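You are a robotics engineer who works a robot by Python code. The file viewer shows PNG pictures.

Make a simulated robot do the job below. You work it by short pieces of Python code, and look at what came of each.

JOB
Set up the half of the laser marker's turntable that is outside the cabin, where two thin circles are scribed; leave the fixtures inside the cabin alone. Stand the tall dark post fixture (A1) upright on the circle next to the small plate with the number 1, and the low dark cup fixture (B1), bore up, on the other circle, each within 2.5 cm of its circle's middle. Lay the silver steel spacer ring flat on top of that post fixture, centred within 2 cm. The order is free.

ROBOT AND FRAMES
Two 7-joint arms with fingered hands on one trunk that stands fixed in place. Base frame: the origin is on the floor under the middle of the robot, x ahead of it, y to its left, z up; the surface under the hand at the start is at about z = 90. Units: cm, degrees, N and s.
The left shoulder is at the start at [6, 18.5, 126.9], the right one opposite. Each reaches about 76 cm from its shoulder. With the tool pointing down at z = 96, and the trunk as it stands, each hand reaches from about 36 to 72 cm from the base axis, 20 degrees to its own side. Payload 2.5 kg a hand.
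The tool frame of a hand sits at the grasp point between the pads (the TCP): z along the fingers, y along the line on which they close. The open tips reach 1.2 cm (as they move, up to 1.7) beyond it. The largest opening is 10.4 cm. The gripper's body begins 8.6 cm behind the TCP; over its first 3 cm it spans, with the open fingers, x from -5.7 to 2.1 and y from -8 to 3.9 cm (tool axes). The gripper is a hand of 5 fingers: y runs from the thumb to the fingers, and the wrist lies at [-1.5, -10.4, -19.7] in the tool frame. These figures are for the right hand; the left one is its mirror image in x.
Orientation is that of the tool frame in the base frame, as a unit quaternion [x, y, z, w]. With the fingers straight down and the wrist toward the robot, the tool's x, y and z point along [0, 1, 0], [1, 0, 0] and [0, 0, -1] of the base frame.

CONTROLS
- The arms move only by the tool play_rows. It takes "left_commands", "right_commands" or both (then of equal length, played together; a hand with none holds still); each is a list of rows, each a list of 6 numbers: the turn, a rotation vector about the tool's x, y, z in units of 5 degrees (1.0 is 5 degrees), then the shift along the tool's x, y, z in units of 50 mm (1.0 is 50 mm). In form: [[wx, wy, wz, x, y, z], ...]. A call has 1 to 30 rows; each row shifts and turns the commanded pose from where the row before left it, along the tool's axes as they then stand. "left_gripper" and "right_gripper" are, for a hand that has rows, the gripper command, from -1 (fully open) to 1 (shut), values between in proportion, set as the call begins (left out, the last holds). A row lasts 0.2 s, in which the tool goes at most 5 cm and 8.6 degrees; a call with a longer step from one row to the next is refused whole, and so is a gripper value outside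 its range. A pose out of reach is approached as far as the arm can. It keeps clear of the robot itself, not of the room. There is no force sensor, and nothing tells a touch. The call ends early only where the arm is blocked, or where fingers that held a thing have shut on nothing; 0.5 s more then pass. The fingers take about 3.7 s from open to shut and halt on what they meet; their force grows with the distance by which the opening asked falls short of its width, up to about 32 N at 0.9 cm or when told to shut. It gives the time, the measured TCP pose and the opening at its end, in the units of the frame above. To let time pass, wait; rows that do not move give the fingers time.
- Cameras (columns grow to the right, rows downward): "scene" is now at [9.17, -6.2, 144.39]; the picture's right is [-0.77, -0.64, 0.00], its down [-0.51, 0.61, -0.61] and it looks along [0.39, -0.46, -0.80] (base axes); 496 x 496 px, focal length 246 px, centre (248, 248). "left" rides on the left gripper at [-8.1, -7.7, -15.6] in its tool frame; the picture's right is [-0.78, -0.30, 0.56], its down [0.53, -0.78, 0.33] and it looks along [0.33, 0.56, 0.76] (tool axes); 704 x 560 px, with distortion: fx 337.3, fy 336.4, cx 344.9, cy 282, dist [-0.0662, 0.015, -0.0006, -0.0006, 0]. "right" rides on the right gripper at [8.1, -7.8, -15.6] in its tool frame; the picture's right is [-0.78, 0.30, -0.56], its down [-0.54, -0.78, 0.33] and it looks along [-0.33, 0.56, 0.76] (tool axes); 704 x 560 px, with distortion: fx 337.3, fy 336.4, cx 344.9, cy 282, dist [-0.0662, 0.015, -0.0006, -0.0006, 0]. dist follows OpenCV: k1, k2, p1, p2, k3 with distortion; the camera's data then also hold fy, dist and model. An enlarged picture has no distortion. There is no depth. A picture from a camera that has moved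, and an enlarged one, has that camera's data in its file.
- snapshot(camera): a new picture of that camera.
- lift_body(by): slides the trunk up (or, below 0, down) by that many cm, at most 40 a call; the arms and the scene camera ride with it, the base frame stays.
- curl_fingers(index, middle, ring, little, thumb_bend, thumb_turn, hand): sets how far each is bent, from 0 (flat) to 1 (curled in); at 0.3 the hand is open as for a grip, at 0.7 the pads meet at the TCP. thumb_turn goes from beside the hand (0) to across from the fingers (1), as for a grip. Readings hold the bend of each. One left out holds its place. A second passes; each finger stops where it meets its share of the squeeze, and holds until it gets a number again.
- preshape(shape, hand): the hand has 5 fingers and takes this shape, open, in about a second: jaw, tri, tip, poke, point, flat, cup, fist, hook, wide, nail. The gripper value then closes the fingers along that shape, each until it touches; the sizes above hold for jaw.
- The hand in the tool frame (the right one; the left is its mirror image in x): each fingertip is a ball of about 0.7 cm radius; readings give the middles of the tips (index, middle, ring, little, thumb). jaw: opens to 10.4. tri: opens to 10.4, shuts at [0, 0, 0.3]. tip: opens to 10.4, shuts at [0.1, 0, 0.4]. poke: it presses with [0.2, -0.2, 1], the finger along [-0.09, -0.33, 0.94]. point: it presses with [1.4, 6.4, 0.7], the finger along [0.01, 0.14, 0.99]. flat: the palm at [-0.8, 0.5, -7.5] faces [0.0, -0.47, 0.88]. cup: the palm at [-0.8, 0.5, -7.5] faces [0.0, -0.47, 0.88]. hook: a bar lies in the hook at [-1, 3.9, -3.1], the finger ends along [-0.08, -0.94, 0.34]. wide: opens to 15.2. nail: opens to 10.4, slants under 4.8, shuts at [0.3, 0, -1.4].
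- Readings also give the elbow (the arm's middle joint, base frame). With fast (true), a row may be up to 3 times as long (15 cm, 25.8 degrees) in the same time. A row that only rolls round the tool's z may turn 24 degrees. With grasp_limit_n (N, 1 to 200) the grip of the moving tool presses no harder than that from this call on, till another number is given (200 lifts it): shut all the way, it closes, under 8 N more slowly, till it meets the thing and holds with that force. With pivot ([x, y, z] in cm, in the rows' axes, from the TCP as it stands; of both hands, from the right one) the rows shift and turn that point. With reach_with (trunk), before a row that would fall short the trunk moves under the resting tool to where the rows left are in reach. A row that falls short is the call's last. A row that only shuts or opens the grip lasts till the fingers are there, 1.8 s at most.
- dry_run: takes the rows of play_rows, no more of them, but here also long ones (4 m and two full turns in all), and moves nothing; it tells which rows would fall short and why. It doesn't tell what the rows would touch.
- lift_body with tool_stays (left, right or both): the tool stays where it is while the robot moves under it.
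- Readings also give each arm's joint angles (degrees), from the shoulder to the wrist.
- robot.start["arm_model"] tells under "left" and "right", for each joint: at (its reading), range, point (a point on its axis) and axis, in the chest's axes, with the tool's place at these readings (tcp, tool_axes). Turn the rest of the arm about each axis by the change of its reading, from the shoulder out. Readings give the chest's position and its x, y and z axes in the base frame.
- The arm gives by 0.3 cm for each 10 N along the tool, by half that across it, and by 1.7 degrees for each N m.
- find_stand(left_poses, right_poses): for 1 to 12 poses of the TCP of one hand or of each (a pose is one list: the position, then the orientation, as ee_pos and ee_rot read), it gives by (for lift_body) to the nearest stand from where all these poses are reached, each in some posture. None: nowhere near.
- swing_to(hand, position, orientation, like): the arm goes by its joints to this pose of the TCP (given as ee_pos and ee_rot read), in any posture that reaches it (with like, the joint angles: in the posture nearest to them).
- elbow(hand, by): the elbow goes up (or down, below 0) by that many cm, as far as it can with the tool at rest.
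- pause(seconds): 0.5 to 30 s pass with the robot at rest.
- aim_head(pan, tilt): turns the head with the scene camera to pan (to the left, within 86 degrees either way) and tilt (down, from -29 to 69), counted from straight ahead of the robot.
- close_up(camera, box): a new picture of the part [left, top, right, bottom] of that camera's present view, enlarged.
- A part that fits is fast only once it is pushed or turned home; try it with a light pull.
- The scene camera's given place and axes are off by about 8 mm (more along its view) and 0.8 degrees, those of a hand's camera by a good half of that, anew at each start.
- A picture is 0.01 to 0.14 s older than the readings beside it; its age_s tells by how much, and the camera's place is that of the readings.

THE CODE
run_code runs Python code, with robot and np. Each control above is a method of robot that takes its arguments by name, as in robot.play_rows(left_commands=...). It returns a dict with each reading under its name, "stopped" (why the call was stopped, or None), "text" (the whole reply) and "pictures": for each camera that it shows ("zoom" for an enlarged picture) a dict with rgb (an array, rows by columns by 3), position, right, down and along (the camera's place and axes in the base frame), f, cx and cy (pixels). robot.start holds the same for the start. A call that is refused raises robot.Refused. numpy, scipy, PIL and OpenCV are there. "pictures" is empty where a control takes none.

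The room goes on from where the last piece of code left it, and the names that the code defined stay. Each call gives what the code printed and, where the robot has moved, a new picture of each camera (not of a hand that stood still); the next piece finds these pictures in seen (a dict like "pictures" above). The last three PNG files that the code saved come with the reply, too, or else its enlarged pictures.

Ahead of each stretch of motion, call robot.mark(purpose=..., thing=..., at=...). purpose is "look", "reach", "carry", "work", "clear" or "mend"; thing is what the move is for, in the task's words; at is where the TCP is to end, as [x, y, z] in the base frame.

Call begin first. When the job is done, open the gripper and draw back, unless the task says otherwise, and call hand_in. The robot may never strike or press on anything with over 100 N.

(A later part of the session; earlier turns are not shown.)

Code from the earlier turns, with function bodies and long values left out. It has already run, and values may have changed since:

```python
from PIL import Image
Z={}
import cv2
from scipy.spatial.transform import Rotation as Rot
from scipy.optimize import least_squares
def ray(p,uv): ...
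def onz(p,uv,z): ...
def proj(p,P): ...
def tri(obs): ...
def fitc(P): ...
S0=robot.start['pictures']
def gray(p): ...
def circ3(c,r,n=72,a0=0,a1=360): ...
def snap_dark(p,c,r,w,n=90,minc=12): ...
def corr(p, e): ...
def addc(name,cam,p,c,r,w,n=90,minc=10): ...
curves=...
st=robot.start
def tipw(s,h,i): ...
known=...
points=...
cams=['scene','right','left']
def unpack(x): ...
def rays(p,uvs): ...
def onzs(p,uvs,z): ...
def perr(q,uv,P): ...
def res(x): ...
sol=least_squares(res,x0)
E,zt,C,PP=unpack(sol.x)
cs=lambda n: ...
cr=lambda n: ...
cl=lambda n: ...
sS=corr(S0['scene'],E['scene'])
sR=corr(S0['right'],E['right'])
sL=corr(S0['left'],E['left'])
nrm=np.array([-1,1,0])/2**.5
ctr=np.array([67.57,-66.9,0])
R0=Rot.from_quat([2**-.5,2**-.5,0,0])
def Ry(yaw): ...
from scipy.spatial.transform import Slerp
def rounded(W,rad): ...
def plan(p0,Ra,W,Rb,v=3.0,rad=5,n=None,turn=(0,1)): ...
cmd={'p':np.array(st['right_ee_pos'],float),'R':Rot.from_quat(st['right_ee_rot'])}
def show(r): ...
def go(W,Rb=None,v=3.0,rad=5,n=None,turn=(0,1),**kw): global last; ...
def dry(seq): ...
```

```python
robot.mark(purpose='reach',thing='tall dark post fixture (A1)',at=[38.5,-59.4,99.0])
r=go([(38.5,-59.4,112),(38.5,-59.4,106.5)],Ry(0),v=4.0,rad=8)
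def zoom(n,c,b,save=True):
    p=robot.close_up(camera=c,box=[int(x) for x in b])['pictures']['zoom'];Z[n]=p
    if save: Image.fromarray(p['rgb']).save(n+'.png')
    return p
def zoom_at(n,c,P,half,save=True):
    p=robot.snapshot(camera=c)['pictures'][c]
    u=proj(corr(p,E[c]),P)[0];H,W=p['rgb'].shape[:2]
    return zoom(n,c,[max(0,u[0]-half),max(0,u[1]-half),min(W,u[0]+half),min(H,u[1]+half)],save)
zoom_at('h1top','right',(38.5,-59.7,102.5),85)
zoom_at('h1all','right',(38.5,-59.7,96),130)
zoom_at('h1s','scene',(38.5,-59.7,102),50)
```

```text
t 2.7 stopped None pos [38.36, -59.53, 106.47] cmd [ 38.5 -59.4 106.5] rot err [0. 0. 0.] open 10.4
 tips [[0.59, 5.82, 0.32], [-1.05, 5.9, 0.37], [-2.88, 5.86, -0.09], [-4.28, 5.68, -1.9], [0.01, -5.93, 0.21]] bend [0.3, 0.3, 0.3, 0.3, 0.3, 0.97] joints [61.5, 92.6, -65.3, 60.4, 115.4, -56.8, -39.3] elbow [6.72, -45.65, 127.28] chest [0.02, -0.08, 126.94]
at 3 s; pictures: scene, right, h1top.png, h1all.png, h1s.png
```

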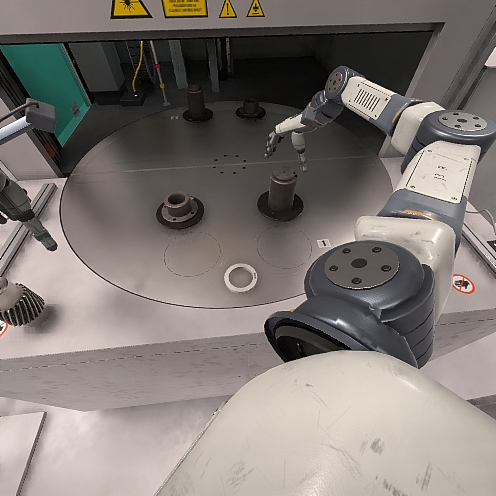

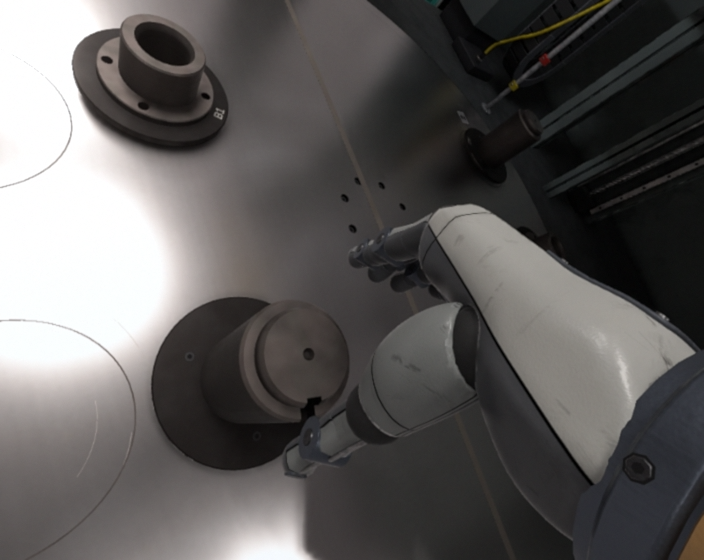

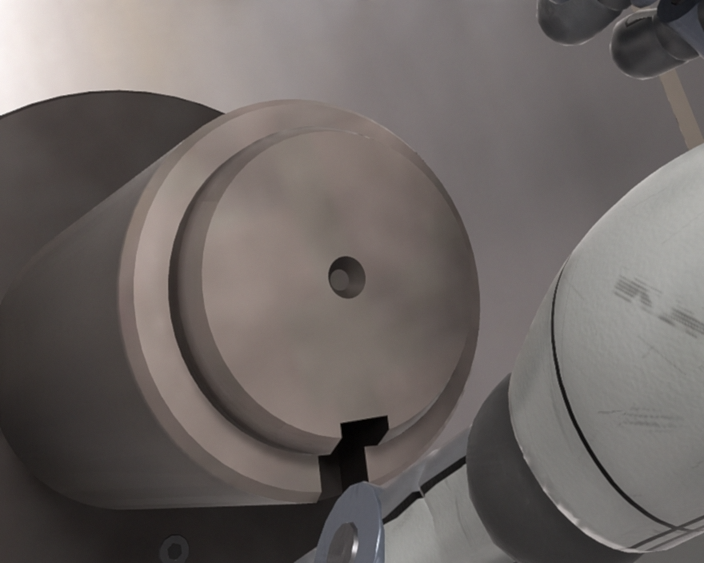

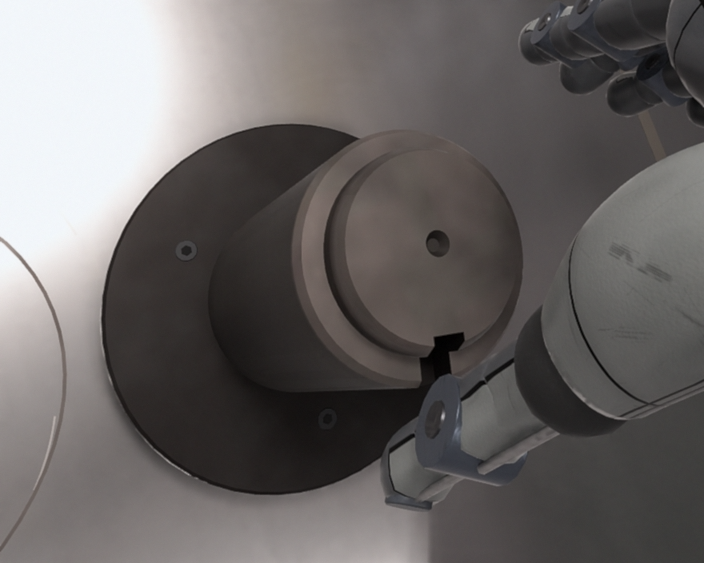

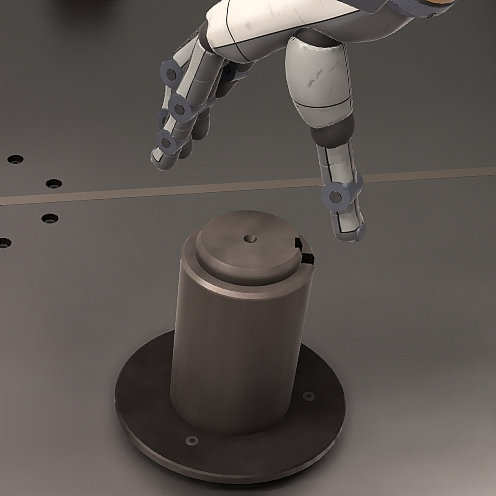

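```python
H1=dict(seen)
print(tri([(cr('h1top'),(346.5,277)),(cs('ptop'),(255,190))]))
print(tri([(cr('h1all'),(186,250)),(cs('post'),(172,358)),(cr('rc1'),(563,104))]))
print(tri([(cr('h1all'),(327,419)),(cs('post'),(318,302))]))
print(tri([(corr(H1['right'],E['right']),(107,60)),(cr('rcup'),(263,235)),(cl('lcup'),(627,397))]))
for z in [102.7,103]:
    print('top',fitc(onzs(cr('h1top'),[(202,280),(225,185),(335,130),(420,160),(478,300),(450,375),(300,430),(230,370)],z)))
    print('boss',fitc(onzs(cr('h1top'),[(178,290),(195,205),(240,152),(210,385),(260,432),(320,448)],z-0.3)))
    print('sh',fitc(onzs(cr('h1top'),[(133,290),(160,185),(290,107),(175,410),(250,475),(318,491)],z-1)))
    print('body',fitc(onzs(cr('h1top'),[(117,295),(145,185),(290,99),(165,427),(245,488),(318,503)],z-1.25)))
for z in [90.6,90.9]:
    print('base',fitc(onzs(cr('h1all'),[(105,310),(150,190),(285,125),(355,137),(150,440),(270,492),(360,470)],z)))
```

```text
(array([ 38.15, -59.19, 103.31]), [0.03, 0.03])
(array([ 37.62, -54.26,  91.5 ]), [0.1, 0.05, 0.13])
(array([ 34.13, -62.34,  91.57]), [0.02, 0.02])
(array([ 58.49, -32.61,  92.01]), [0.21, 0.12, 0.11])
top (array([ 38.43, -59.48]), np.float64(2.97), np.float64(0.046))
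boss (array([ 38.24, -59.28]), np.float64(3.04), np.float64(0.01))
sh (array([ 38.34, -59.41]), np.float64(3.74), np.float64(0.033))
body (array([ 38.36, -59.41]), np.float64(3.97), np.float64(0.024))
top (array([ 38.31, -59.36]), np.float64(2.92), np.float64(0.046))
boss (array([ 38.13, -59.16]), np.float64(2.99), np.float64(0.01))
sh (array([ 38.23, -59.29]), np.float64(3.68), np.float64(0.032))
body (array([ 38.25, -59.3 ]), np.float64(3.91), np.float64(0.024))
base (array([ 38.37, -59.51]), np.float64(7.59), np.float64(0.034))
base (array([ 38.3 , -59.44]), np.float64(7.51), np.float64(0.033))
at 3 s; pictures: none, as the robot has not moved
```

```python
robot.mark(purpose='reach',thing='tall dark post fixture (A1)',at=[38.3,-59.0,98.8])
r=go([(38.35,-58.95,103.5),(38.35,-58.95,98.8)],v=2.2,rad=2)
def grip(val,n=1,**kw):
    global last
    r=robot.play_rows(right_commands=[[0]*6]*n,right_gripper=val,**kw);last=r;show(r);return r
r=grip(1.0)
print(r['text'])
zoom_at('g1s','scene',(38.5,-59.7,102),50)
```

```text
t 4.4 stopped None pos [38.24, -59.0, 98.89] cmd [ 38.35 -58.95  98.8 ] rot err [0. 0. 0.] open 10.38
 tips [[0.58, 5.88, 0.24], [-1.05, 5.9, 0.37], [-2.88, 5.86, -0.09], [-4.28, 5.68, -1.9], [0.01, -5.93, 0.21]] bend [0.3, 0.3, 0.3, 0.3, 0.3, 0.97] joints [53.4, 90.1, -74.1, 59.2, 129.1, -43.5, -48.2] elbow [7.69, -45.38, 126.34] chest [0.02, -0.07, 126.94]
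t 6.3 stopped None pos [38.12, -59.07, 99.04] cmd [ 38.35 -58.95  98.8 ] rot err [-0.16  0.    0.08] open 6.39
 tips [[0.57, 4.27, 0.4], [-1.12, 4.45, 0.41], [-2.84, 3.79, 0.07], [-4.17, 3.87, -1.17], [0.08, -4.08, 0.31]] bend [0.42, 0.42, 0.47, 0.47, 0.49, 0.99] joints [53.3, 90.3, -74.3, 59.4, 129.4, -43.4, -48.5] elbow [7.69, -45.38, 126.34] chest [-0.01, -0.07, 126.94]
time: 6.3
left_ee_pos: [52.81, -5.22, 115.28]
left_ee_rot: [0.707, 0.707, 0.0, 0.0]
left_opening: 10.39
left_shape: jaw
left_bend: [0.3, 0.3, 0.3, 0.3, 0.3, 0.97]
left_fingertips: [[-0.58, 5.86, 0.35], [1.03, 5.92, 0.42], [2.81, 5.99, 0.01], [4.3, 5.63, -1.88], [0.0, -5.88, 0.16]]
left_joint angles: [91.1, 6.3, -74.0, 79.0, 52.9, -92.8, 66.7]
left_elbow: [32.93, 19.38, 127.92]
right_ee_pos: [38.12, -59.07, 99.04]
right_ee_rot: [0.707, 0.708, -0.001, 0.001]
right_opening: 6.39
right_shape: jaw
right_bend: [0.42, 0.42, 0.47, 0.47, 0.49, 0.99]
right_fingertips: [[0.57, 4.27, 0.4], [-1.12, 4.45, 0.41], [-2.84, 3.79, 0.07], [-4.17, 3.87, -1.17], [0.08, -4.08, 0.31]]
right_joint angles: [53.3, 90.3, -74.3, 59.4, 129.4, -43.4, -48.5]
right_elbow: [7.69, -45.38, 126.34]
right joints allow a turn about the tool's z of: [10.0, -20.0]
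trunk travel left (down, up): [-66.4, 27.6]
chest position: [-0.01, -0.07, 126.94]
chest axes: [[1.0, 0.0, 0.0003], [0.0, 1.0, -0.0001], [-0.0003, 0.0001, 1.0]]
head pan, tilt: [-50.2, 52.8]
at 6 s; pictures: scene, right, g1s.png
```

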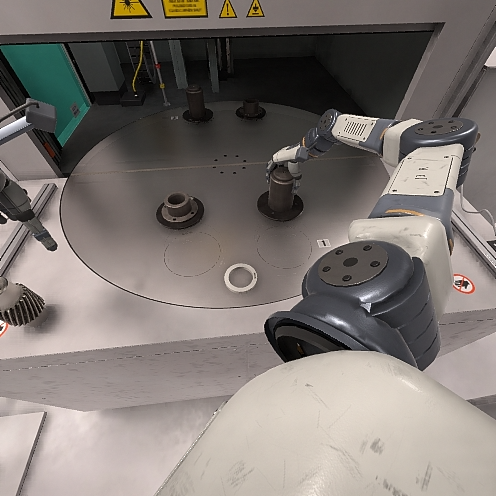

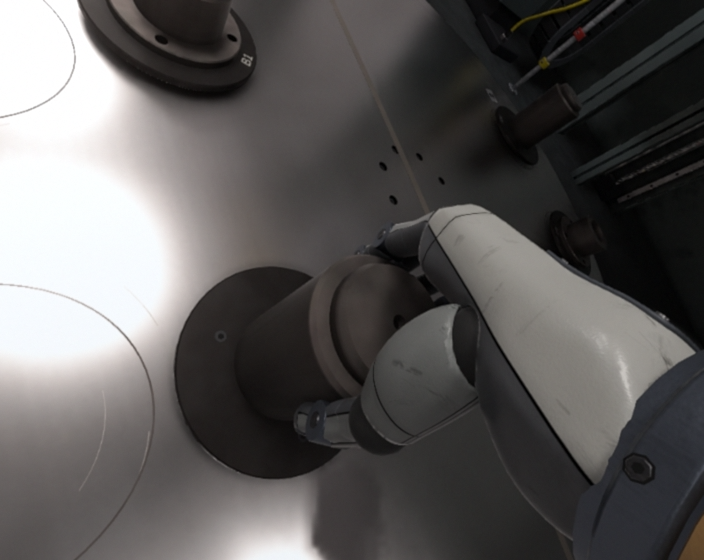

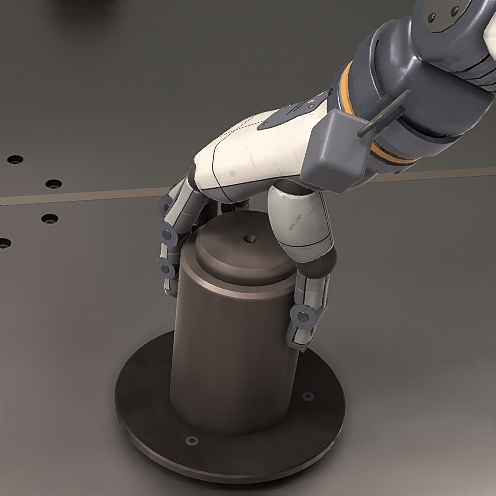

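```python
G1=dict(seen);g1=last
robot.mark(purpose='carry',thing='tall dark post fixture (A1)',at=[28.0,-46.5,99.0])
r=go([(38.35,-58.95,102.3)],v=1.2)
zoom_at('l1s','scene',(38.5,-59.7,102),50)
zoom('l1r','right',[150,230,430,510])
```

```text
t 8.4 stopped None pos [38.24, -58.96, 102.34] cmd [ 38.35 -58.95 102.3 ] rot err [0.16 0.32 0.16] open 6.16
 tips [[0.73, 4.31, 0.39], [-1.12, 4.45, 0.41], [-2.78, 3.7, 0.0], [-4.3, 3.88, -1.21], [0.21, -4.12, 0.34]] bend [0.42, 0.41, 0.47, 0.47, 0.5, 0.98] joints [56.1, 92.7, -69.8, 62.2, 122.1, -48.7, -42.3] elbow [6.96, -45.57, 127.07] chest [0.09, -0.13, 126.96]
at 8 s; pictures: scene, right, l1s.png, l1r.png
```

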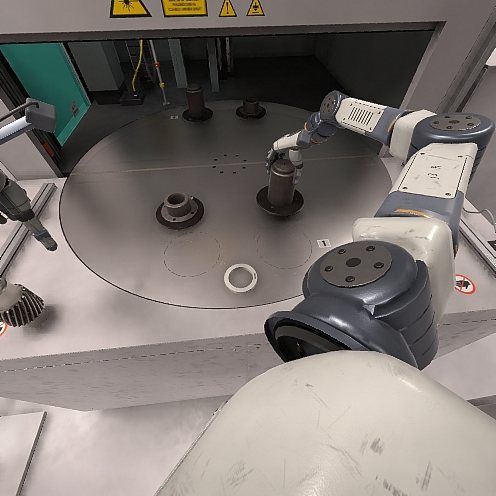

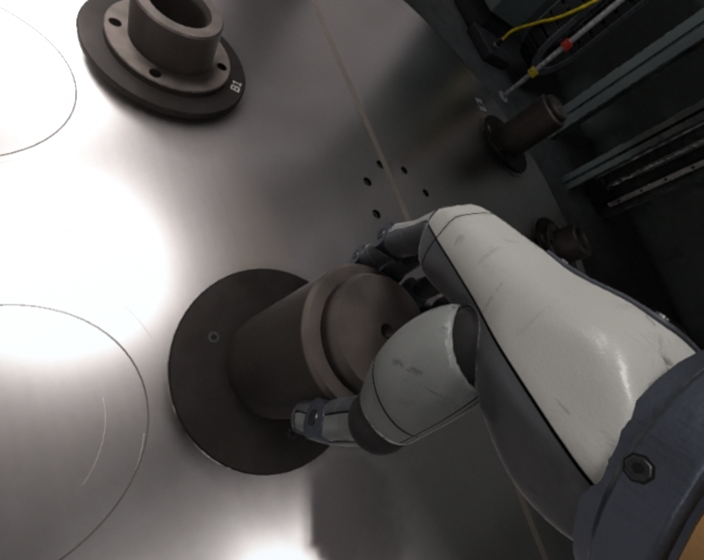

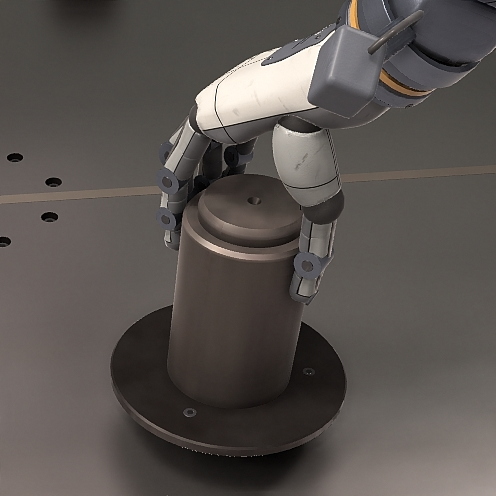

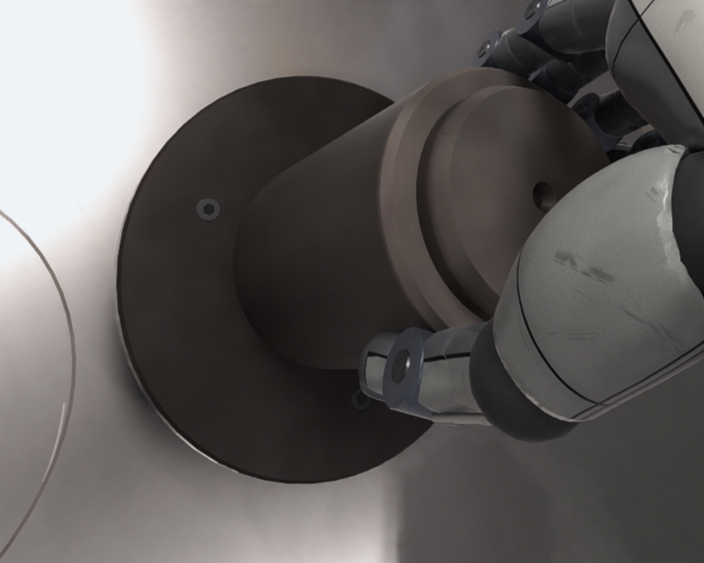

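```python
print(tri([(cr('l1r'),(546,196)),(cs('l1s'),(255,201))]))
print(tri([(cr('l1r'),(208,209)),(cs('l1s'),(189.5,412.5))]))
print(tri([(cr('l1r'),(361,399)),(cs('l1s'),(308.5,371.5))]))
p=corr(seen['right'],E['right'])
pts=snap_dark(p,[28.11,-46.83,zt],7.82,0.7);print(fitc(onzs(p,pts,zt)),len(pts))
```

```text
(array([ 38.41, -59.5 , 105.45]), [0.02, 0.02])
(array([ 37.77, -53.94,  93.87]), [0.02, 0.02])
(array([ 34.38, -62.11,  93.54]), [0.01, 0.01])
(array([ 27.89, -46.57]), np.float64(7.84), np.float64(0.008)) 31
at 8 s; pictures: none, as the robot has not moved
```

```python
r=robot.close_up(camera='right',box=[150,230,430,510]);p=r['pictures']['zoom']
def shift(a,b,u,h=20,s=40):
    ga,gb=gray(a),gray(b);x,y=int(u[0]),int(u[1])
    T=ga[y-h:y+h,x-h:x+h];Sx=gb[y-h-s:y+h+s,x-h-s:x+h+s]
    m=cv2.matchTemplate(Sx,T,cv2.TM_CCOEFF_NORMED);_,v,_,l=cv2.minMaxLoc(m);return l[0]-s,l[1]-s,round(v,2)
d=shift(Z['l1r'],p,(208,209));d2=shift(Z['l1r'],p,(420,170),30);print(r.get('time'),d,d2)
if abs(d[0])<=3:
    r=go([(27.9,-46.6,102.5),(27.9,-46.6,101.2)],v=2.0,rad=2)
    zoom_at('c1s','scene',(28,-46.7,98),50)
    p=zoom('c1r','right',[150,230,430,510])
    print(shift(Z['l1r'],p,(208,209)),shift(Z['l1r'],p,(420,170),30))
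```

```text
None (0, 0, 1.0) (0, 0, 1.0)
t 11.2 stopped stopped in row 11 (right hand): the arm was blocked (arm near the robot's body); the commanded pose is now the measured one pos [29.85, -49.23, 102.51] cmd [ 27.9 -46.6 101.2] rot err [0.08 0.24 0.08] open 6.08
 tips [[0.73, 4.31, 0.39], [-1.12, 4.45, 0.41], [-2.89, 3.82, 0.06], [-4.3, 3.88, -1.21], [0.21, -4.12, 0.34]] bend [0.43, 0.42, 0.47, 0.47, 0.5, 0.98] joints [61.3, 118.3, -84.7, 106.0, 112.9, -31.8, -23.7] elbow [-3.67, -43.01, 132.34] chest [0.07, -0.14, 126.96]
(-7, 6, 0.99) (1, -3, 1.0)
at 11 s; pictures: scene, right, c1s.png, c1r.png
```

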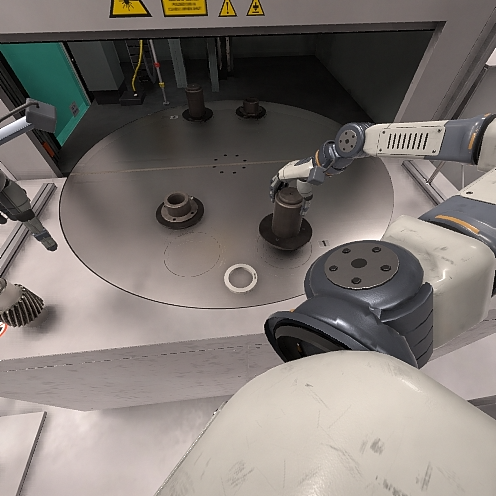

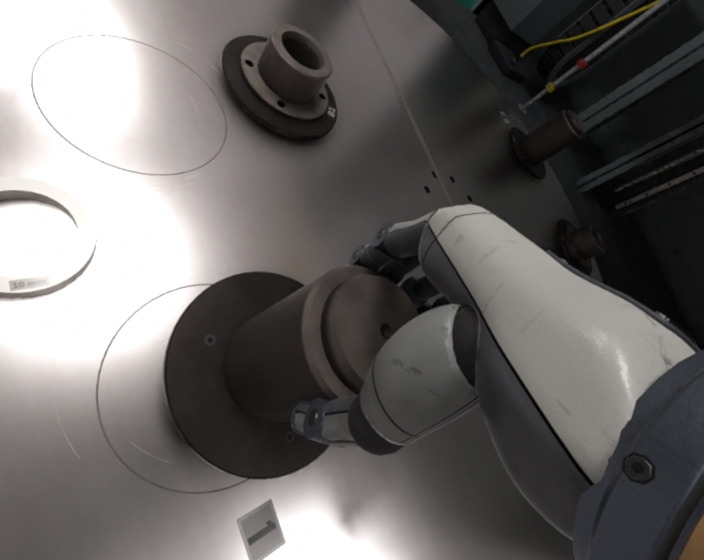

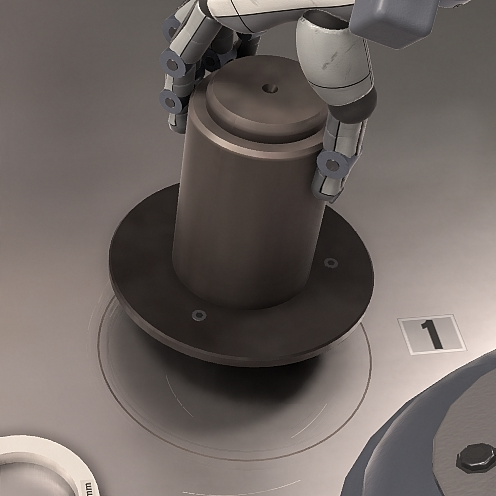

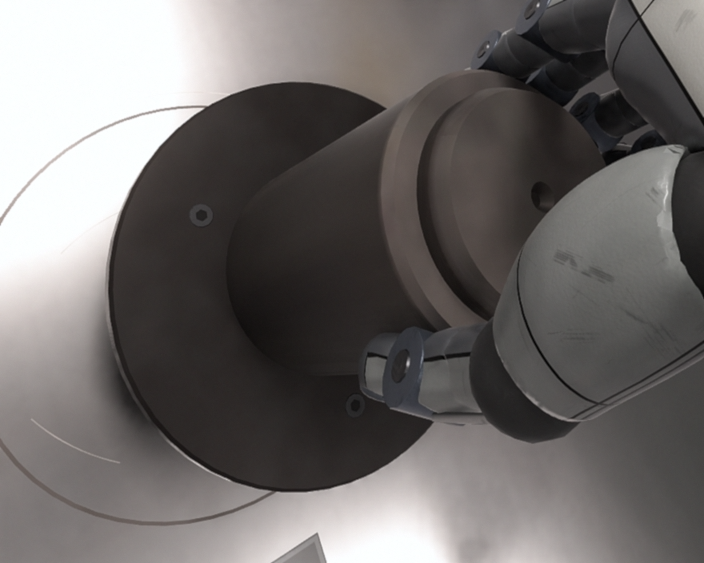

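```python
cmd['p']=np.array(last['right_ee_pos'],float);cmd['R']=Rot.from_quat(last['right_ee_rot'])
print(tri([(cr('c1r'),(544,196)),(cs('c1s'),(270,89))]))
print(tri([(cr('c1r'),(201,215)),(cs('c1s'),(198.5,315.5))]))
print(tri([(cr('c1r'),(355,405)),(cs('c1s'),(331,263))]))
p=corr(seen['right'],E['right']);C1=dict(seen)
for c in [(28.0,-46.7),(46.6,-28.4)]:
    pts=snap_dark(p,[*c,zt],7.82,0.7);print(fitc(onzs(p,pts,zt)),len(pts))
AM=st['arm_model']['right']
def fk(q,chest=(0.02,-0.08,126.94)):
    R=Rot.identity();t=np.zeros(3);pts=[]
    for i in range(7):
        a=np.array(AM['axis'][i]);pt=np.array(AM['point'][i])
        pts.append(R.apply(pt)+t+chest)
        Ri=Rot.from_rotvec(a/np.linalg.norm(a)*np.radians(q[i]-AM['at'][i]))
        t=t+R.apply(pt-Ri.apply(pt));R=R*Ri
    return R.apply(AM['tcp'])+t+chest,R*Rot.from_matrix(np.array(AM['tool_axes']).T),np.array(pts)
print(fk(last['right_joint angles'])[0],fk(last['right_joint angles'])[2])
rng=np.array(AM['range'])
def ik(P,R,q0,w=0.002,chest=(0.02,-0.08,126.94)):
    def f(q):
        a,b,_=fk(q,chest);return np.r_[a-P,np.degrees((b*R.inv()).as_rotvec())*0.3,w*(q-q0)]
    s=least_squares(f,np.clip(q0,rng[:,0]+.1,rng[:,1]-.1),bounds=(rng[:,0],rng[:,1]));return s.x,np.abs(s.fun[:6]).max()
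def track(seq,q=None,chest=(0.02,-0.08,126.94),n=4):
    q=np.array(last['right_joint angles'] if q is None else q,float);p,R,_=fk(q,chest)
    for P,Rq in seq:
        P=np.array(P,float);sl=Slerp([0,1],Rot.concatenate([R,Rq]))
        for u in np.linspace(0,1,n+1)[1:]:
            q,e=ik(p+(P-p)*u,sl(u),q,chest=chest)
        print(P,q.round(0),round(e,2),fk(q,chest)[2][3].round(0));p,R=P,Rq
for y in [30,45]:
    print(y);track([((27.9,-46.6,102),Ry(y)),((27.9,-46.6,100),Ry(y)),((27.9,-46.6,106.5),Ry(y)),((30.5,-30.5,100),Ry(y)),((30.5,-30.5,91),Ry(y)),((30,-36,106),Ry(y)),((28,-46.6,106),Ry(y))])
```

```text
(array([ 29.95, -49.51, 105.97]), [0.02, 0.02])
(array([ 29.14, -44.12,  94.26]), [0.04, 0.04])
(array([ 25.76, -52.22,  93.95]), [0.09, 0.09])
(array([ 28.07, -46.53]), np.float64(7.83), np.float64(0.008)) 42
(array([ 46.54, -28.09]), np.float64(7.8), np.float64(0.018)) 60
[ 29.78 -49.25 102.78] [[  6.02 -12.7  126.94]
 [  6.02 -18.58 126.94]
 [  2.65 -25.72 128.78]
 [ -3.58 -43.3  132.4 ]
 [  3.53 -47.01 129.41]
 [ 19.38 -50.74 122.53]
 [ 22.67 -50.75 118.13]]
30
[ 27.9 -46.6 102. ] [ 75. 116. -93.  99. 129. -51. -64.] 0.0 [ -4. -44. 129.]
[ 27.9 -46.6 100. ] [ 76. 114. -97.  98. 130. -48. -67.] 0.0 [ -3. -44. 129.]
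[ 27.9 -46.6 106.5] [ 74. 118. -84. 100. 127. -58. -59.] 0.0 [ -4. -43. 130.]
[ 30.5 -30.5 100. ] [ 64. 110. -88. 131.  89. -30. -12.] 0.0 [ -0. -45. 130.]
[ 30.5 -30.5  91. ] [  59.   98. -103.  121.   66.  -14.    2.] 0.0 [  4. -46. 128.]
[ 30. -36. 106.] [ 73. 117. -82. 123. 112. -47. -32.] 0.0 [ -4. -44. 130.]
[ 28.  -46.6 106. ] [ 79. 117. -87. 100. 125. -59. -58.] 0.0 [ -4. -44. 129.]
45
[ 27.9 -46.6 102. ] [ 77. 110. -93.  91. 132. -63. -79.] 0.0 [ -1. -45. 128.]
[ 27.9 -46.6 100. ] [ 77. 109. -97.  90. 134. -60. -82.] 0.0 [ -1. -45. 128.]
[ 27.9 -46.6 106.5] [ 77. 112. -84.  92. 130. -70. -73.] 0.0 [ -2. -44. 129.]
[ 30.5 -30.5 100. ] [ 69. 107. -90. 125. 108. -38. -41.] 0.0 [  1. -45. 129.]
[ 30.5 -30.5  91. ] [  63.   96. -103.  115.  109.  -21.  -51.] 0.0 [  5. -46. 127.]
[ 30. -36. 106.] [ 73. 113. -81. 116. 121. -55. -52.] 0.0 [ -2. -44. 130.]
[ 28.  -46.6 106. ] [ 77. 112. -85.  92. 130. -69. -74.] 0.0 [ -2. -44. 129.]
at 11 s; pictures: none, as the robot has not moved
```

```python
def rows_from(pos,Rs):
    return [[float(a) for a in np.r_[np.degrees((Rs[i].inv()*Rs[i+1]).as_rotvec())/5,Rs[i].inv().apply(pos[i+1]-pos[i])/5]] for i in range(len(pos)-1)]
ss=lambda t:(lambda u:3*u*u-2*u**3)(np.clip(t,0,1))
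n=17;t=np.linspace(0,1,n+1);p0=cmd['p'];p1=np.array([28.15,-46.6,99.7])
pos=np.c_[p0[0]+(p1[0]-p0[0])*ss((t-.1)/.6),p0[1]+(p1[1]-p0[1])*ss((t-.05)/.65),p0[2]+(p1[2]-p0[2])*ss((t-.5)/.5)]
Rs=Slerp([0,1],Rot.concatenate([cmd['R'],Ry(45)]))(ss(t/.72))
rows=rows_from(pos,Rs)
track([(pos[i],Rs[i]) for i in range(1,n+1)],n=1)
print(robot.dry_run(right_commands=rows)['text'])
```

```text
[ 29.85 -49.23 102.51] [ 62. 118. -85. 105. 114. -32. -25.] 0.0 [ -3. -43. 132.]
[ 29.85 -49.15 102.51] [ 64. 117. -86. 104. 116. -34. -30.] 0.0 [ -3. -43. 132.]
[ 29.77 -48.97 102.51] [ 66. 117. -87. 103. 118. -37. -35.] 0.0 [ -3. -44. 131.]
[ 29.63 -48.71 102.51] [ 68. 116. -89. 101. 121. -40. -42.] 0.0 [ -3. -44. 131.]
[ 29.43 -48.4  102.51] [ 71. 116. -90. 100. 124. -43. -49.] 0.0 [ -3. -44. 130.]
[ 29.2  -48.05 102.51] [ 73. 115. -91.  98. 126. -47. -56.] 0.0 [ -3. -44. 130.]
[ 28.95 -47.69 102.51] [ 74. 114. -91.  96. 128. -51. -62.] 0.0 [ -3. -44. 129.]
[ 28.71 -47.35 102.51] [ 75. 113. -92.  95. 130. -55. -67.] 0.0 [ -2. -44. 129.]
[ 28.48 -47.05 102.48] [ 76. 112. -92.  93. 131. -58. -72.] 0.0 [ -2. -44. 129.]
[ 28.3  -46.81 102.28] [ 76. 111. -92.  92. 132. -60. -75.] 0.0 [ -2. -45. 129.]
[ 28.19 -46.65 101.92] [ 77. 110. -93.  91. 132. -62. -78.] 0.0 [ -1. -45. 129.]
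[ 28.15 -46.6  101.47] [ 77. 110. -94.  91. 133. -62. -80.] 0.0 [ -1. -45. 128.]
[ 28.15 -46.6  100.98] [ 77. 109. -95.  90. 133. -61. -81.] 0.0 [ -1. -45. 128.]
[ 28.15 -46.6  100.5 ] [ 77. 109. -96.  90. 133. -60. -81.] 0.0 [ -1. -45. 128.]
[ 28.15 -46.6  100.09] [ 77. 109. -97.  90. 134. -60. -82.] 0.0 [ -1. -45. 128.]
[ 28.15 -46.6   99.81] [ 77. 108. -97.  90. 134. -59. -82.] 0.0 [ -1. -45. 128.]
[ 28.15 -46.6   99.7 ] [ 77. 108. -98.  90. 134. -59. -83.] 0.0 [ -0. -45. 128.]
every row is in reach
right fingertips at the last pose, as now bent (base frame): [[30.7, -43.1, 99.4], [32.1, -44.3, 99.4], [32.8, -45.9, 99.8], [34.0, -46.9, 101.0], [25.1, -49.4, 99.5]]
at 11 s; pictures: scene
```

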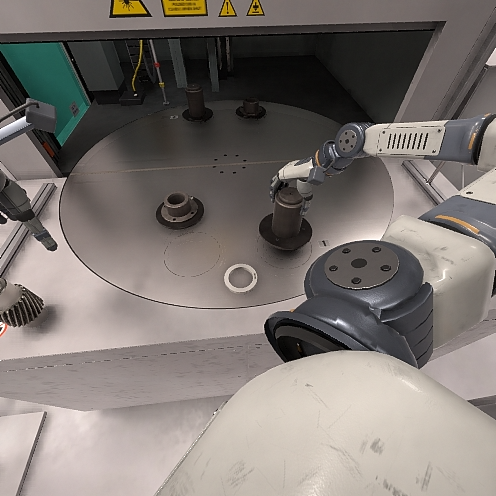

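```python
robot.mark(purpose='carry',thing='tall dark post fixture (A1)',at=[28.1,-46.6,99.7])
r=robot.play_rows(right_commands=rows);last=r
if r['stopped'] is None: cmd['p']=p1.copy();cmd['R']=Ry(45)
else: cmd['p']=np.array(r['right_ee_pos'],float);cmd['R']=Rot.from_quat(r['right_ee_rot'])
show(r)
zoom_at('d1s','scene',(28,-46.7,96),50)
p=zoom('d1r','right',[150,230,430,510])
```

```text
t 14.9 stopped None pos [28.22, -46.57, 100.14] cmd [ 28.15 -46.6   99.7 ] rot err [ 0.1  -0.66 -0.28] open 6.12
 tips [[0.73, 4.31, 0.39], [-1.12, 4.45, 0.41], [-2.81, 3.75, 0.07], [-4.3, 3.88, -1.21], [0.17, -4.28, 0.28]] bend [0.43, 0.42, 0.47, 0.47, 0.5, 0.98] joints [76.1, 109.0, -96.3, 90.1, 134.4, -59.2, -82.2] elbow [-0.87, -44.65, 128.38] chest [0.09, -0.06, 126.88]
at 15 s; pictures: scene, right, d1s.png, d1r.png
```

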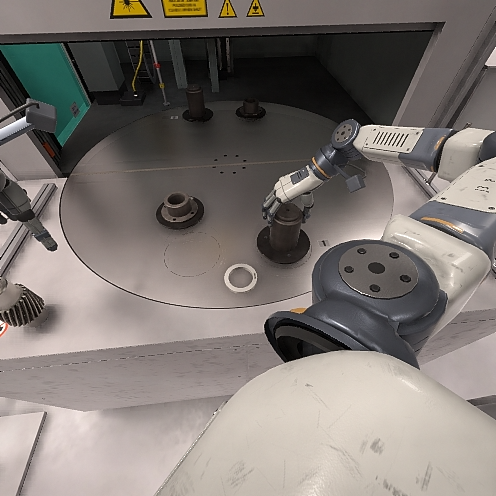

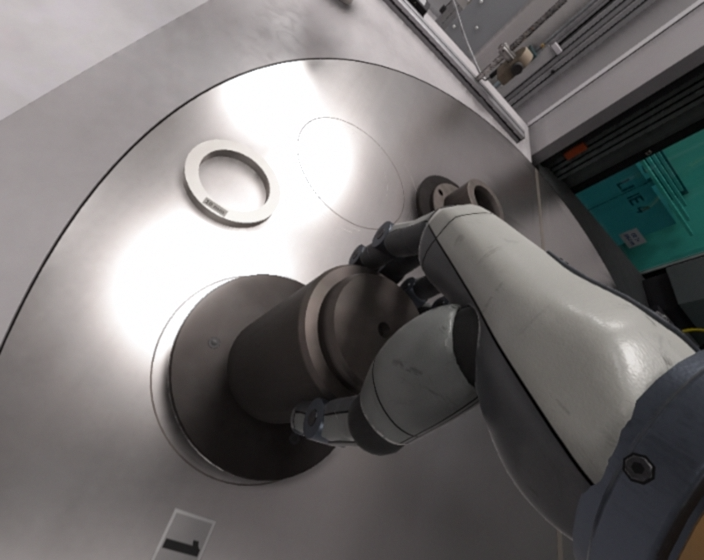

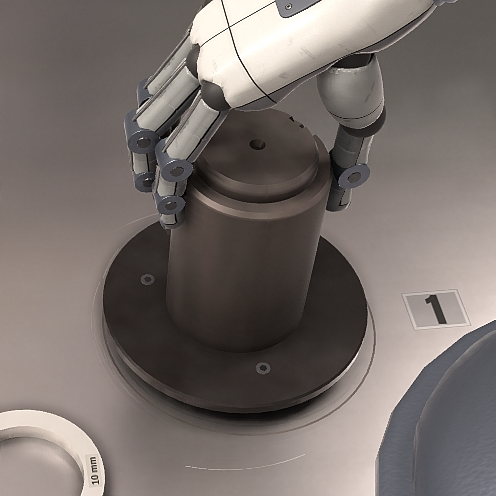

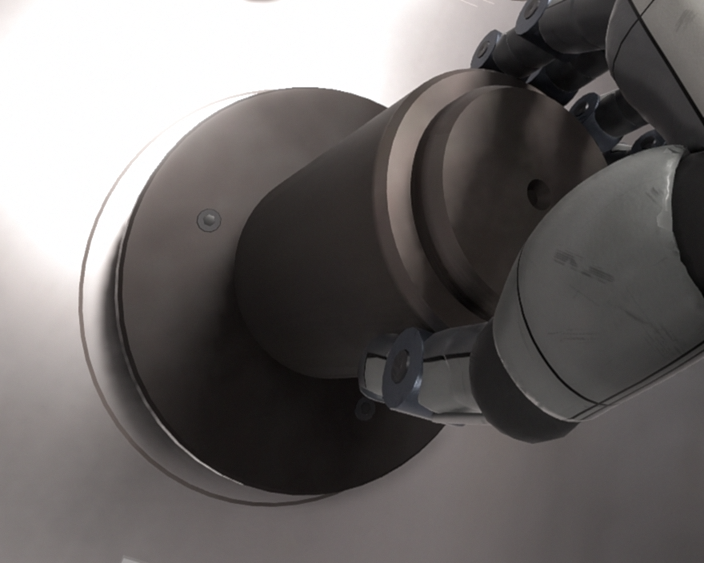

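```python
D1=dict(seen)
a=tri([(cr('d1r'),(541,194)),(cs('d1s'),(257.5,145))]);b=tri([(cr('d1r'),(209,220)),(cs('d1s'),(263,368))]);print(a,b)
zoom('d1ring','right',[170,125,290,245],save=False)
def go(W,Rb=None,v=3.0,rad=5,n=None,turn=(0,1),**kw):
    global last
    Rb=cmd['R'] if Rb is None else Rb
    rows=plan(cmd['p'],cmd['R'],W,Rb,v,rad,n,turn)
    r=robot.play_rows(right_commands=rows,**kw)
    if r['stopped'] is None: cmd['p']=np.array(W[-1],float);cmd['R']=Rb
    else: cmd['p']=np.array(r['right_ee_pos'],float);cmd['R']=Rot.from_quat(r['right_ee_rot'])
    last=r;show(r);return r
Rring=Ry(45)*Rot.from_euler('x',-0.9,degrees=True)
print(Rring.apply([[0,-4.9,0.24],[-1.1,4.8,0.4],[0.6,4.8,0.33]]))
ringc=np.array([30.45,-30.35,0]);tcp=ringc-Rring.apply([-0.2,0,0]);print(tcp)
if a[0][2]<103.7:
    robot.mark(purpose='clear',thing='tall dark post fixture (A1)',at=[28.15,-46.6,106.5])
    grip(-1.0)
    print(last['right_opening'])
    if last['right_opening']>10:
        robot.mark(purpose='reach',thing='silver steel spacer ring',at=[float(tcp[0]),float(tcp[1]),91.0])
        r=go([(28.15,-46.6,107),(tcp[0],tcp[1],106.5),(tcp[0],tcp[1],94.5)],Rring,v=3.5,rad=[3,7])
        zoom_at('r1s','scene',(30.4,-30.4,92),50)
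        zoom_at('r1r','right',(30.4,-30.4,91),115)
```

```text
(array([ 28.65, -46.67, 103.42]), [0.02, 0.02]) (array([ 24.51, -43.61,  91.67]), [0.05, 0.05])
[[-3.46 -3.46 -0.32]
 [ 4.18  2.62 -0.32]
 [ 2.97  3.82 -0.25]]
[ 30.31 -30.21   0.  ]
t 17.4 stopped None pos [28.23, -46.61, 99.8] cmd [ 28.15 -46.6   99.7 ] rot err [-0.04 -0.11 -0.28] open 9.71
 tips [[0.62, 5.8, 0.36], [-1.13, 5.93, 0.39], [-2.8, 5.98, -0.02], [-4.3, 5.65, -1.93], [0.01, -5.88, 0.17]] bend [0.3, 0.3, 0.3, 0.3, 0.35, 0.97] joints [75.9, 108.3, -96.6, 89.4, 134.3, -59.0, -82.3] elbow [-0.65, -44.58, 128.48] chest [-0.11, -0.05, 126.95]
9.71
at 18 s; pictures: scene, right, 055_zoom.png
```

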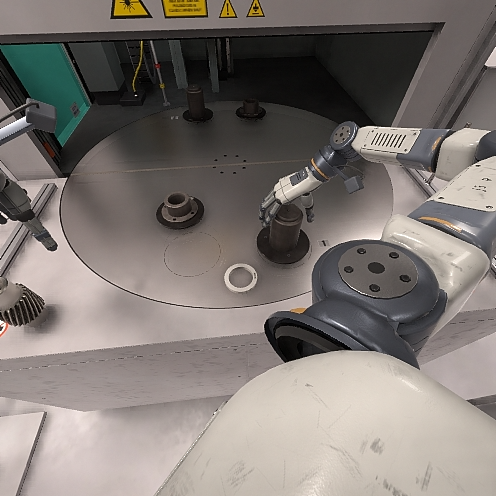

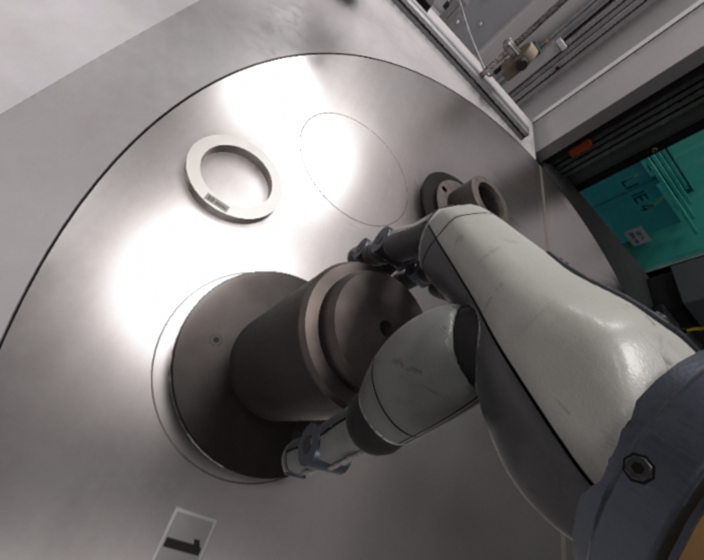

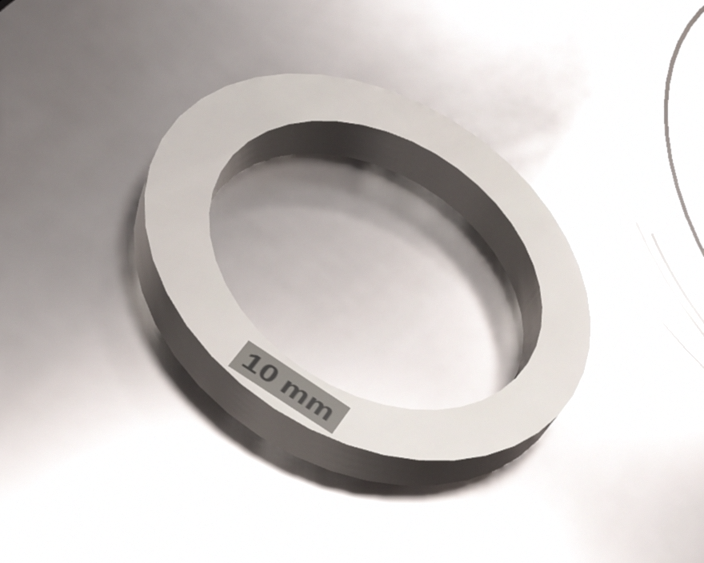

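```python
O1=dict(seen);o1=last
zoom('o1r','right',[150,230,430,510],save=False);zoom('o1ring','right',[170,120,290,240],save=False)
W=[(28.15,-46.6,107),(tcp[0],tcp[1],106.8),(tcp[0],tcp[1],94.5)]
print(robot.dry_run(right_commands=plan(cmd['p'],cmd['R'],W,Rring,3.2,[3,6]))['text'])
robot.mark(purpose='reach',thing='silver steel spacer ring',at=[float(tcp[0]),float(tcp[1]),91.0])
r=go(W,Rring,v=3.2,rad=[3,6])
zoom_at('r1s','scene',(30.4,-30.4,92),50)
zoom_at('r1r','right',(30.4,-30.4,91),115)
```

```text
every row is in reach
right fingertips at the last pose, as now bent (base frame): [[34.1, -25.8, 94.3], [35.3, -26.9, 94.2], [36.6, -28.0, 94.6], [37.4, -29.3, 96.5], [26.2, -34.4, 94.3]]
t 24.5 stopped None pos [30.35, -30.39, 94.5] cmd [ 30.31 -30.21  94.5 ] rot err [-0.18 -0.05  0.08] open 9.71
 tips [[0.62, 5.8, 0.36], [-1.13, 5.93, 0.39], [-2.8, 5.98, -0.02], [-4.3, 5.65, -1.93], [0.01, -5.88, 0.17]] bend [0.3, 0.3, 0.3, 0.3, 0.35, 0.97] joints [62.2, 101.4, -96.7, 120.1, 108.7, -26.1, -48.2] elbow [2.79, -45.52, 128.25] chest [-0.11, -0.05, 126.96]
at 27 s; pictures: scene, right, r1s.png, r1r.png
```

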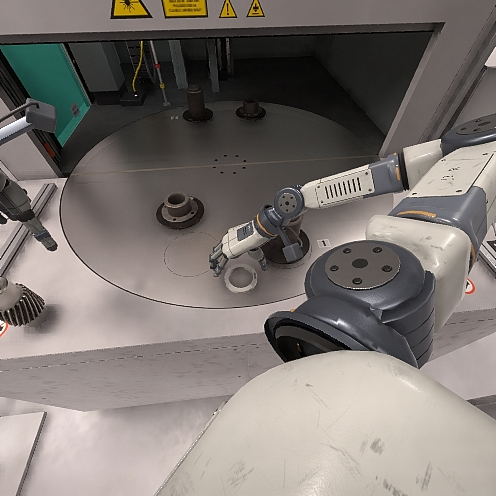

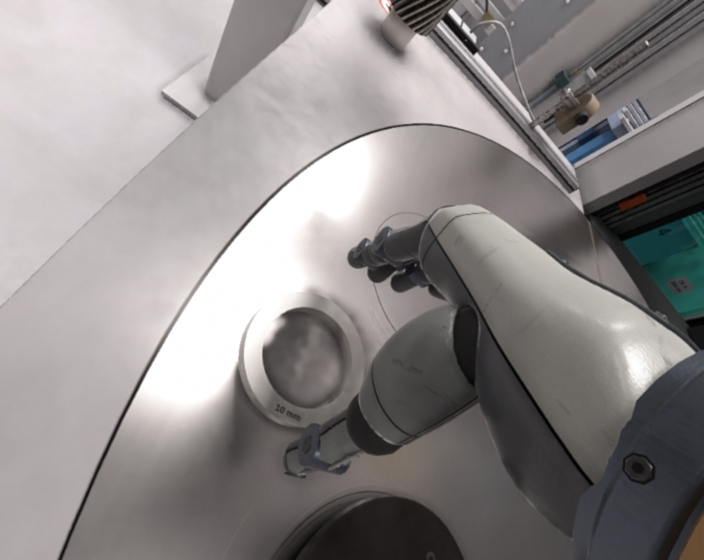

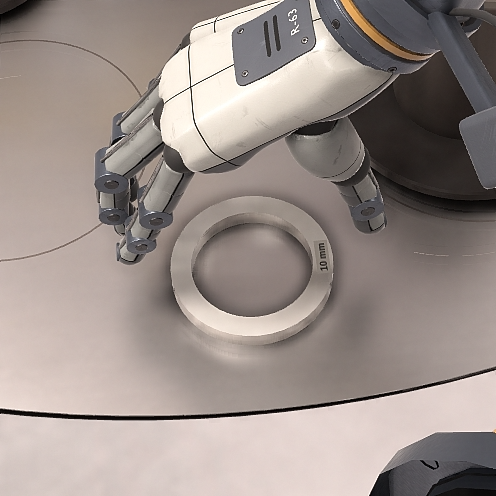

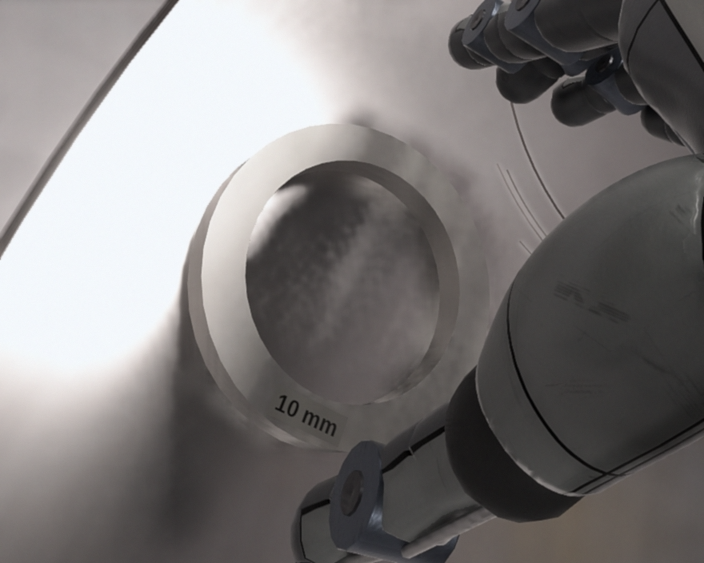

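```python
R1=dict(seen)
rr=robot.snapshot(camera='right');print(rr['text'][:200])
curves2=list(curves)
def addc2(name,p,w=0.7,n=90,minc=10):
    q=corr(p,E['right']);c=C[name]
    pts=snap_dark(q,c[:3],c[3],w,n,minc)
    if len(pts)<10: return
    P=onzs(q,pts,zt);keep=np.ones(len(P),bool)
    for th in [0.5,0.3,0.2,0.12]:
        cc,rr,sd=fitc(P[keep]); keep=np.abs(np.linalg.norm(P[:,:2]-cc,axis=1)-rr)<th
    print(name,len(pts),keep.sum(),fitc(P[keep]));curves2.append((name,'right',p,pts[keep]))
addc2('c1',H1['right']);addc2('c2',H1['right']);addc2('c1',C1['right']);addc2('c2',C1['right']);addc2('c2',O1['right']);addc2('tt',O1['right'],1.2,360,25);addc2('tt',R1['right'],1.2,360,25)
curves2+=[('ri','right',Z['r1r'],np.array([(246,275),(262,213),(343,160),(405,181),(459,285),(440,362),(362,404),(275,360)])),
('ro','right',Z['r1r'],np.array([(201,272),(245,161),(333,124),(245,391)])),
('ro','right',Z['d1ring'],np.array([(144,205),(295,73),(590,320),(440,461),(230,371)])),('ri','right',Z['d1ring'],np.array([(209,218),(325,120),(542,305),(425,410)]))]
points2=[list(o) for o in points]
points2[0]+=[('right',H1['right'],(107,60))]
points2[2]+=[('right',Z['r1r'],(307,415)),('right',Z['d1ring'],(289,387))]
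points2+=[[('right',Z['h1top'],(346.5,277)),('scene',Z['ptop'],(255,190))],
[('right',Z['h1all'],(186,250)),('scene',Z['post'],(172,358)),('right',Z['rc1'],(563,104))],
[('right',Z['h1all'],(327,419)),('scene',Z['post'],(318,302))],
[('right',Z['d1r'],(541,194)),('scene',Z['d1s'],(257.5,145))],
[('right',Z['d1r'],(209,220)),('scene',Z['d1s'],(263,368))]]
known2=known+[('scene',Z['r1s'],(129,252),tipw(last,'right',0)),('scene',Z['r1s'],(371,219),tipw(last,'right',4))]
key=lambda p:tuple(np.round(p['position'],2))
views=sorted({key(p) for _,c,p,_ in curves2 if c!='scene'}|{key(p) for o in points2 for c,p,_ in o if c!='scene'});print(views)
NP=len(points2)
def res2(x):
    V=x[31+3*NP:].reshape(-1,6);E,zt,C,PP=unpack(x[:31+3*NP]);r=[]
    cc=lambda c,p: corr(p,E[c]+(V[views.index(key(p))] if key(p) in views else 0))
    for c in cams:
        k=1 if c=='scene' else 0.55
        r+=list(E[c]/(k*np.array([0.6,0.6,1.0,0.6,0.6,0.6])))
    r+=list((V/np.array([.07,.07,.07,.15,.15,.15])).ravel())
    r.append((zt-90)/1.0)
    for n,c,p,pts in curves2:
        P=onzs(cc(c,p),pts,C[n][2])
        r+=list((np.linalg.norm(P[:,:2]-C[n][:2],axis=1)-C[n][3])/((0.15 if n=='tt' else 0.04)*np.sqrt(max(1,len(pts)/8))))
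    for c,p,uv,P in known2: r+=list(perr(corr(p,E[c]),uv,P)/0.2)
    for ob,P in zip(points2,PP):
        for c,p,uv in ob: r+=list(perr(cc(c,p),uv,P)/0.08)
    r.append((PP[2][2]-zt-1)/0.05); r.append((PP[4][2]-zt)/0.1);r.append((PP[5][2]-PP[8][2])/0.05);r.append((PP[6][2]-PP[9][2])/0.08);r.append((PP[6][2]-PP[7][2])/0.03)
    return np.array(r)
x1=np.r_[sol.x[:31],np.concatenate([tri([(corr(p,E[c]),u) for c,p,u in ob])[0] for ob in points2]),np.zeros(6*len(views))]
sol2=least_squares(res2,x1,loss='soft_l1');E2,zt2,C2,PP2=unpack(sol2.x[:31+3*NP])
sd=np.sqrt(np.diag(np.linalg.inv(sol2.jac.T@sol2.jac)))
print(sol2.cost,E2,zt2,{k:np.array(v) for k,v in C2.items()},PP2,sd[:31],sol2.x[31+3*NP:].reshape(-1,6),sep='\n')
for c,p,uv,P in known2: print(c,perr(corr(p,E2[c]),uv,P))
```

```text
taken
c1 36 36 (array([ 27.87, -46.56]), np.float64(7.82), np.float64(0.01))
c2 26 26 (array([ 46.36, -28.22]), np.float64(7.74), np.float64(0.008))
c1 45 45 (array([ 28.06, -46.53]), np.float64(7.82), np.float64(0.009))
c2 69 69 (array([ 46.54, -28.09]), np.float64(7.8), np.float64(0.018))
tt 55 55 (array([ 67.47, -65.93]), np.float64(59.58), np.float64(0.041))
tt 54 54 (array([ 67.63, -66.32]), np.float64(59.43), np.float64(0.024))
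[(np.float64(16.96), np.float64(-46.31), np.float64(115.62)), (np.float64(17.02), np.float64(-46.13), np.float64(115.37)), (np.float64(19.1), np.float64(-30.25), np.float64(109.86)), (np.float64(22.23), np.float64(-41.2), np.float64(118.04)), (np.float64(22.52), np.float64(-31.07), np.float64(137.97)), (np.float64(30.55), np.float64(-51.33), np.float64(121.97)), (np.float64(45.24), np.float64(-13.33), np.float64(130.9))]
27.570966921252023
{'scene': array([ 0.87,  0.22, -0.87,  0.85,  0.15,  0.46]), 'right': array([0.14, 0.16, 0.62, 0.11, 0.07, 0.36]), 'left': array([-0.37,  0.37, -0.08, -0.13,  0.04,  0.23])}
90.1330610901987
{'tt': array([ 67.08, -66.59,  90.13,  59.36]), 'c1': array([ 28.  , -46.47,  90.13,   7.75]), 'c2': array([ 46.42, -28.26,  90.13,   7.75]), 'ro': array([ 30.4 , -30.35,  91.13,   4.18]), 'ri': array([ 30.4 , -30.35,  91.13,   3.12])}
[[ 58.37 -32.58  92.25]
 [ 56.22 -37.84  92.25]
 [ 27.82 -32.92  91.13]
 [ 60.65 -36.55  96.36]
 [ 19.63 -54.41  90.15]
 [ 38.16 -59.15 103.34]
 [ 37.6  -54.13  91.57]
 [ 34.15 -62.27  91.57]
 [ 28.7  -46.66 103.34]
 [ 24.54 -43.55  91.59]]
[0.16 0.17 0.12 0.16 0.13 0.13 0.08 0.08 0.12 0.13 0.16 0.16 0.17 0.18 0.21 0.29 0.27 0.26 0.15 0.22 0.36 0.35 0.09 0.09 0.12 0.08 0.02 0.09 0.07
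 0.02 0.01]
[[-0.02 -0.01  0.01  0.03 -0.01  0.02]
 [ 0.03  0.04  0.04 -0.22  0.16 -0.01]
 [-0.06 -0.01 -0.05  0.04 -0.04  0.03]
 [ 0.06  0.02 -0.02 -0.01  0.01 -0.  ]
 [-0.05  0.01  0.03  0.   -0.16 -0.03]
 [ 0.02 -0.02 -0.01  0.07  0.02  0.05]
 [-0.    0.01 -0.01 -0.03  0.02  0.03]]
scene [0.12 0.05]
scene [0.09 0.02]
scene [ 0.01 -0.02]
scene [ 0.12 -0.16]
scene [0.06 0.2 ]
scene [-0.07  0.18]
right [ 0.1  -0.11]
right [ 0. -0.]
right [-0.04 -0.07]
right [0.11 0.07]
left [-0.15 -0.09]
left [0.07 0.07]
scene [ 0.24 -0.07]
scene [-0.08  0.02]
at 29 s; pictures: none, as the robot has not moved
```

```python
E,zt,C=E2,zt2,C2
tcp=np.array([30.4,-30.35,0])-Rring.apply([-0.2,0,0])
robot.mark(purpose='reach',thing='silver steel spacer ring',at=[float(tcp[0]),float(tcp[1]),91.15])
r=robot.preshape(shape='tri',hand='right');last=r;show(r)
r=go([(tcp[0]-0.02,tcp[1]+0.1,91.15)],v=1.2)
zoom_at('r2s','scene',(30.4,-30.4,92),45)
zoom_at('r2r','right',(30.4,-30.4,91),135)
```

```text
t 30.1 stopped None pos [30.38, -30.41, 94.54] cmd [ 30.31 -30.21  94.5 ] rot err [-0.22 -0.16  0.08] open 9.62
 tips [[0.84, 5.6, 0.44], [-0.89, 5.93, 0.35], [-2.62, -0.64, -4.96], [-3.67, -0.94, -5.56], [0.01, -5.88, 0.17]] bend [0.31, 0.3, 0.92, 0.92, 0.35, 0.97] joints [62.2, 101.5, -96.7, 120.2, 108.7, -26.1, -48.1] elbow [2.79, -45.52, 128.25] chest [-0.11, -0.05, 126.96]
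t 31.8 stopped None pos [30.39, -30.28, 91.12] cmd [ 30.24 -30.11  91.15] rot err [-0.22 -0.16  0.08] open 9.63
 tips [[0.84, 5.6, 0.44], [-0.89, 5.93, 0.35], [-2.5, -0.79, -5.53], [-3.59, -0.76, -6.13], [0.01, -5.88, 0.17]] bend [0.31, 0.3, 0.95, 0.96, 0.35, 0.97] joints [59.7, 96.7, -101.0, 115.9, 110.8, -19.8, -52.9] elbow [4.81, -45.51, 127.19] chest [-0.11, -0.05, 126.96]
at 34 s; pictures: scene, right, r2s.png, r2r.png
```

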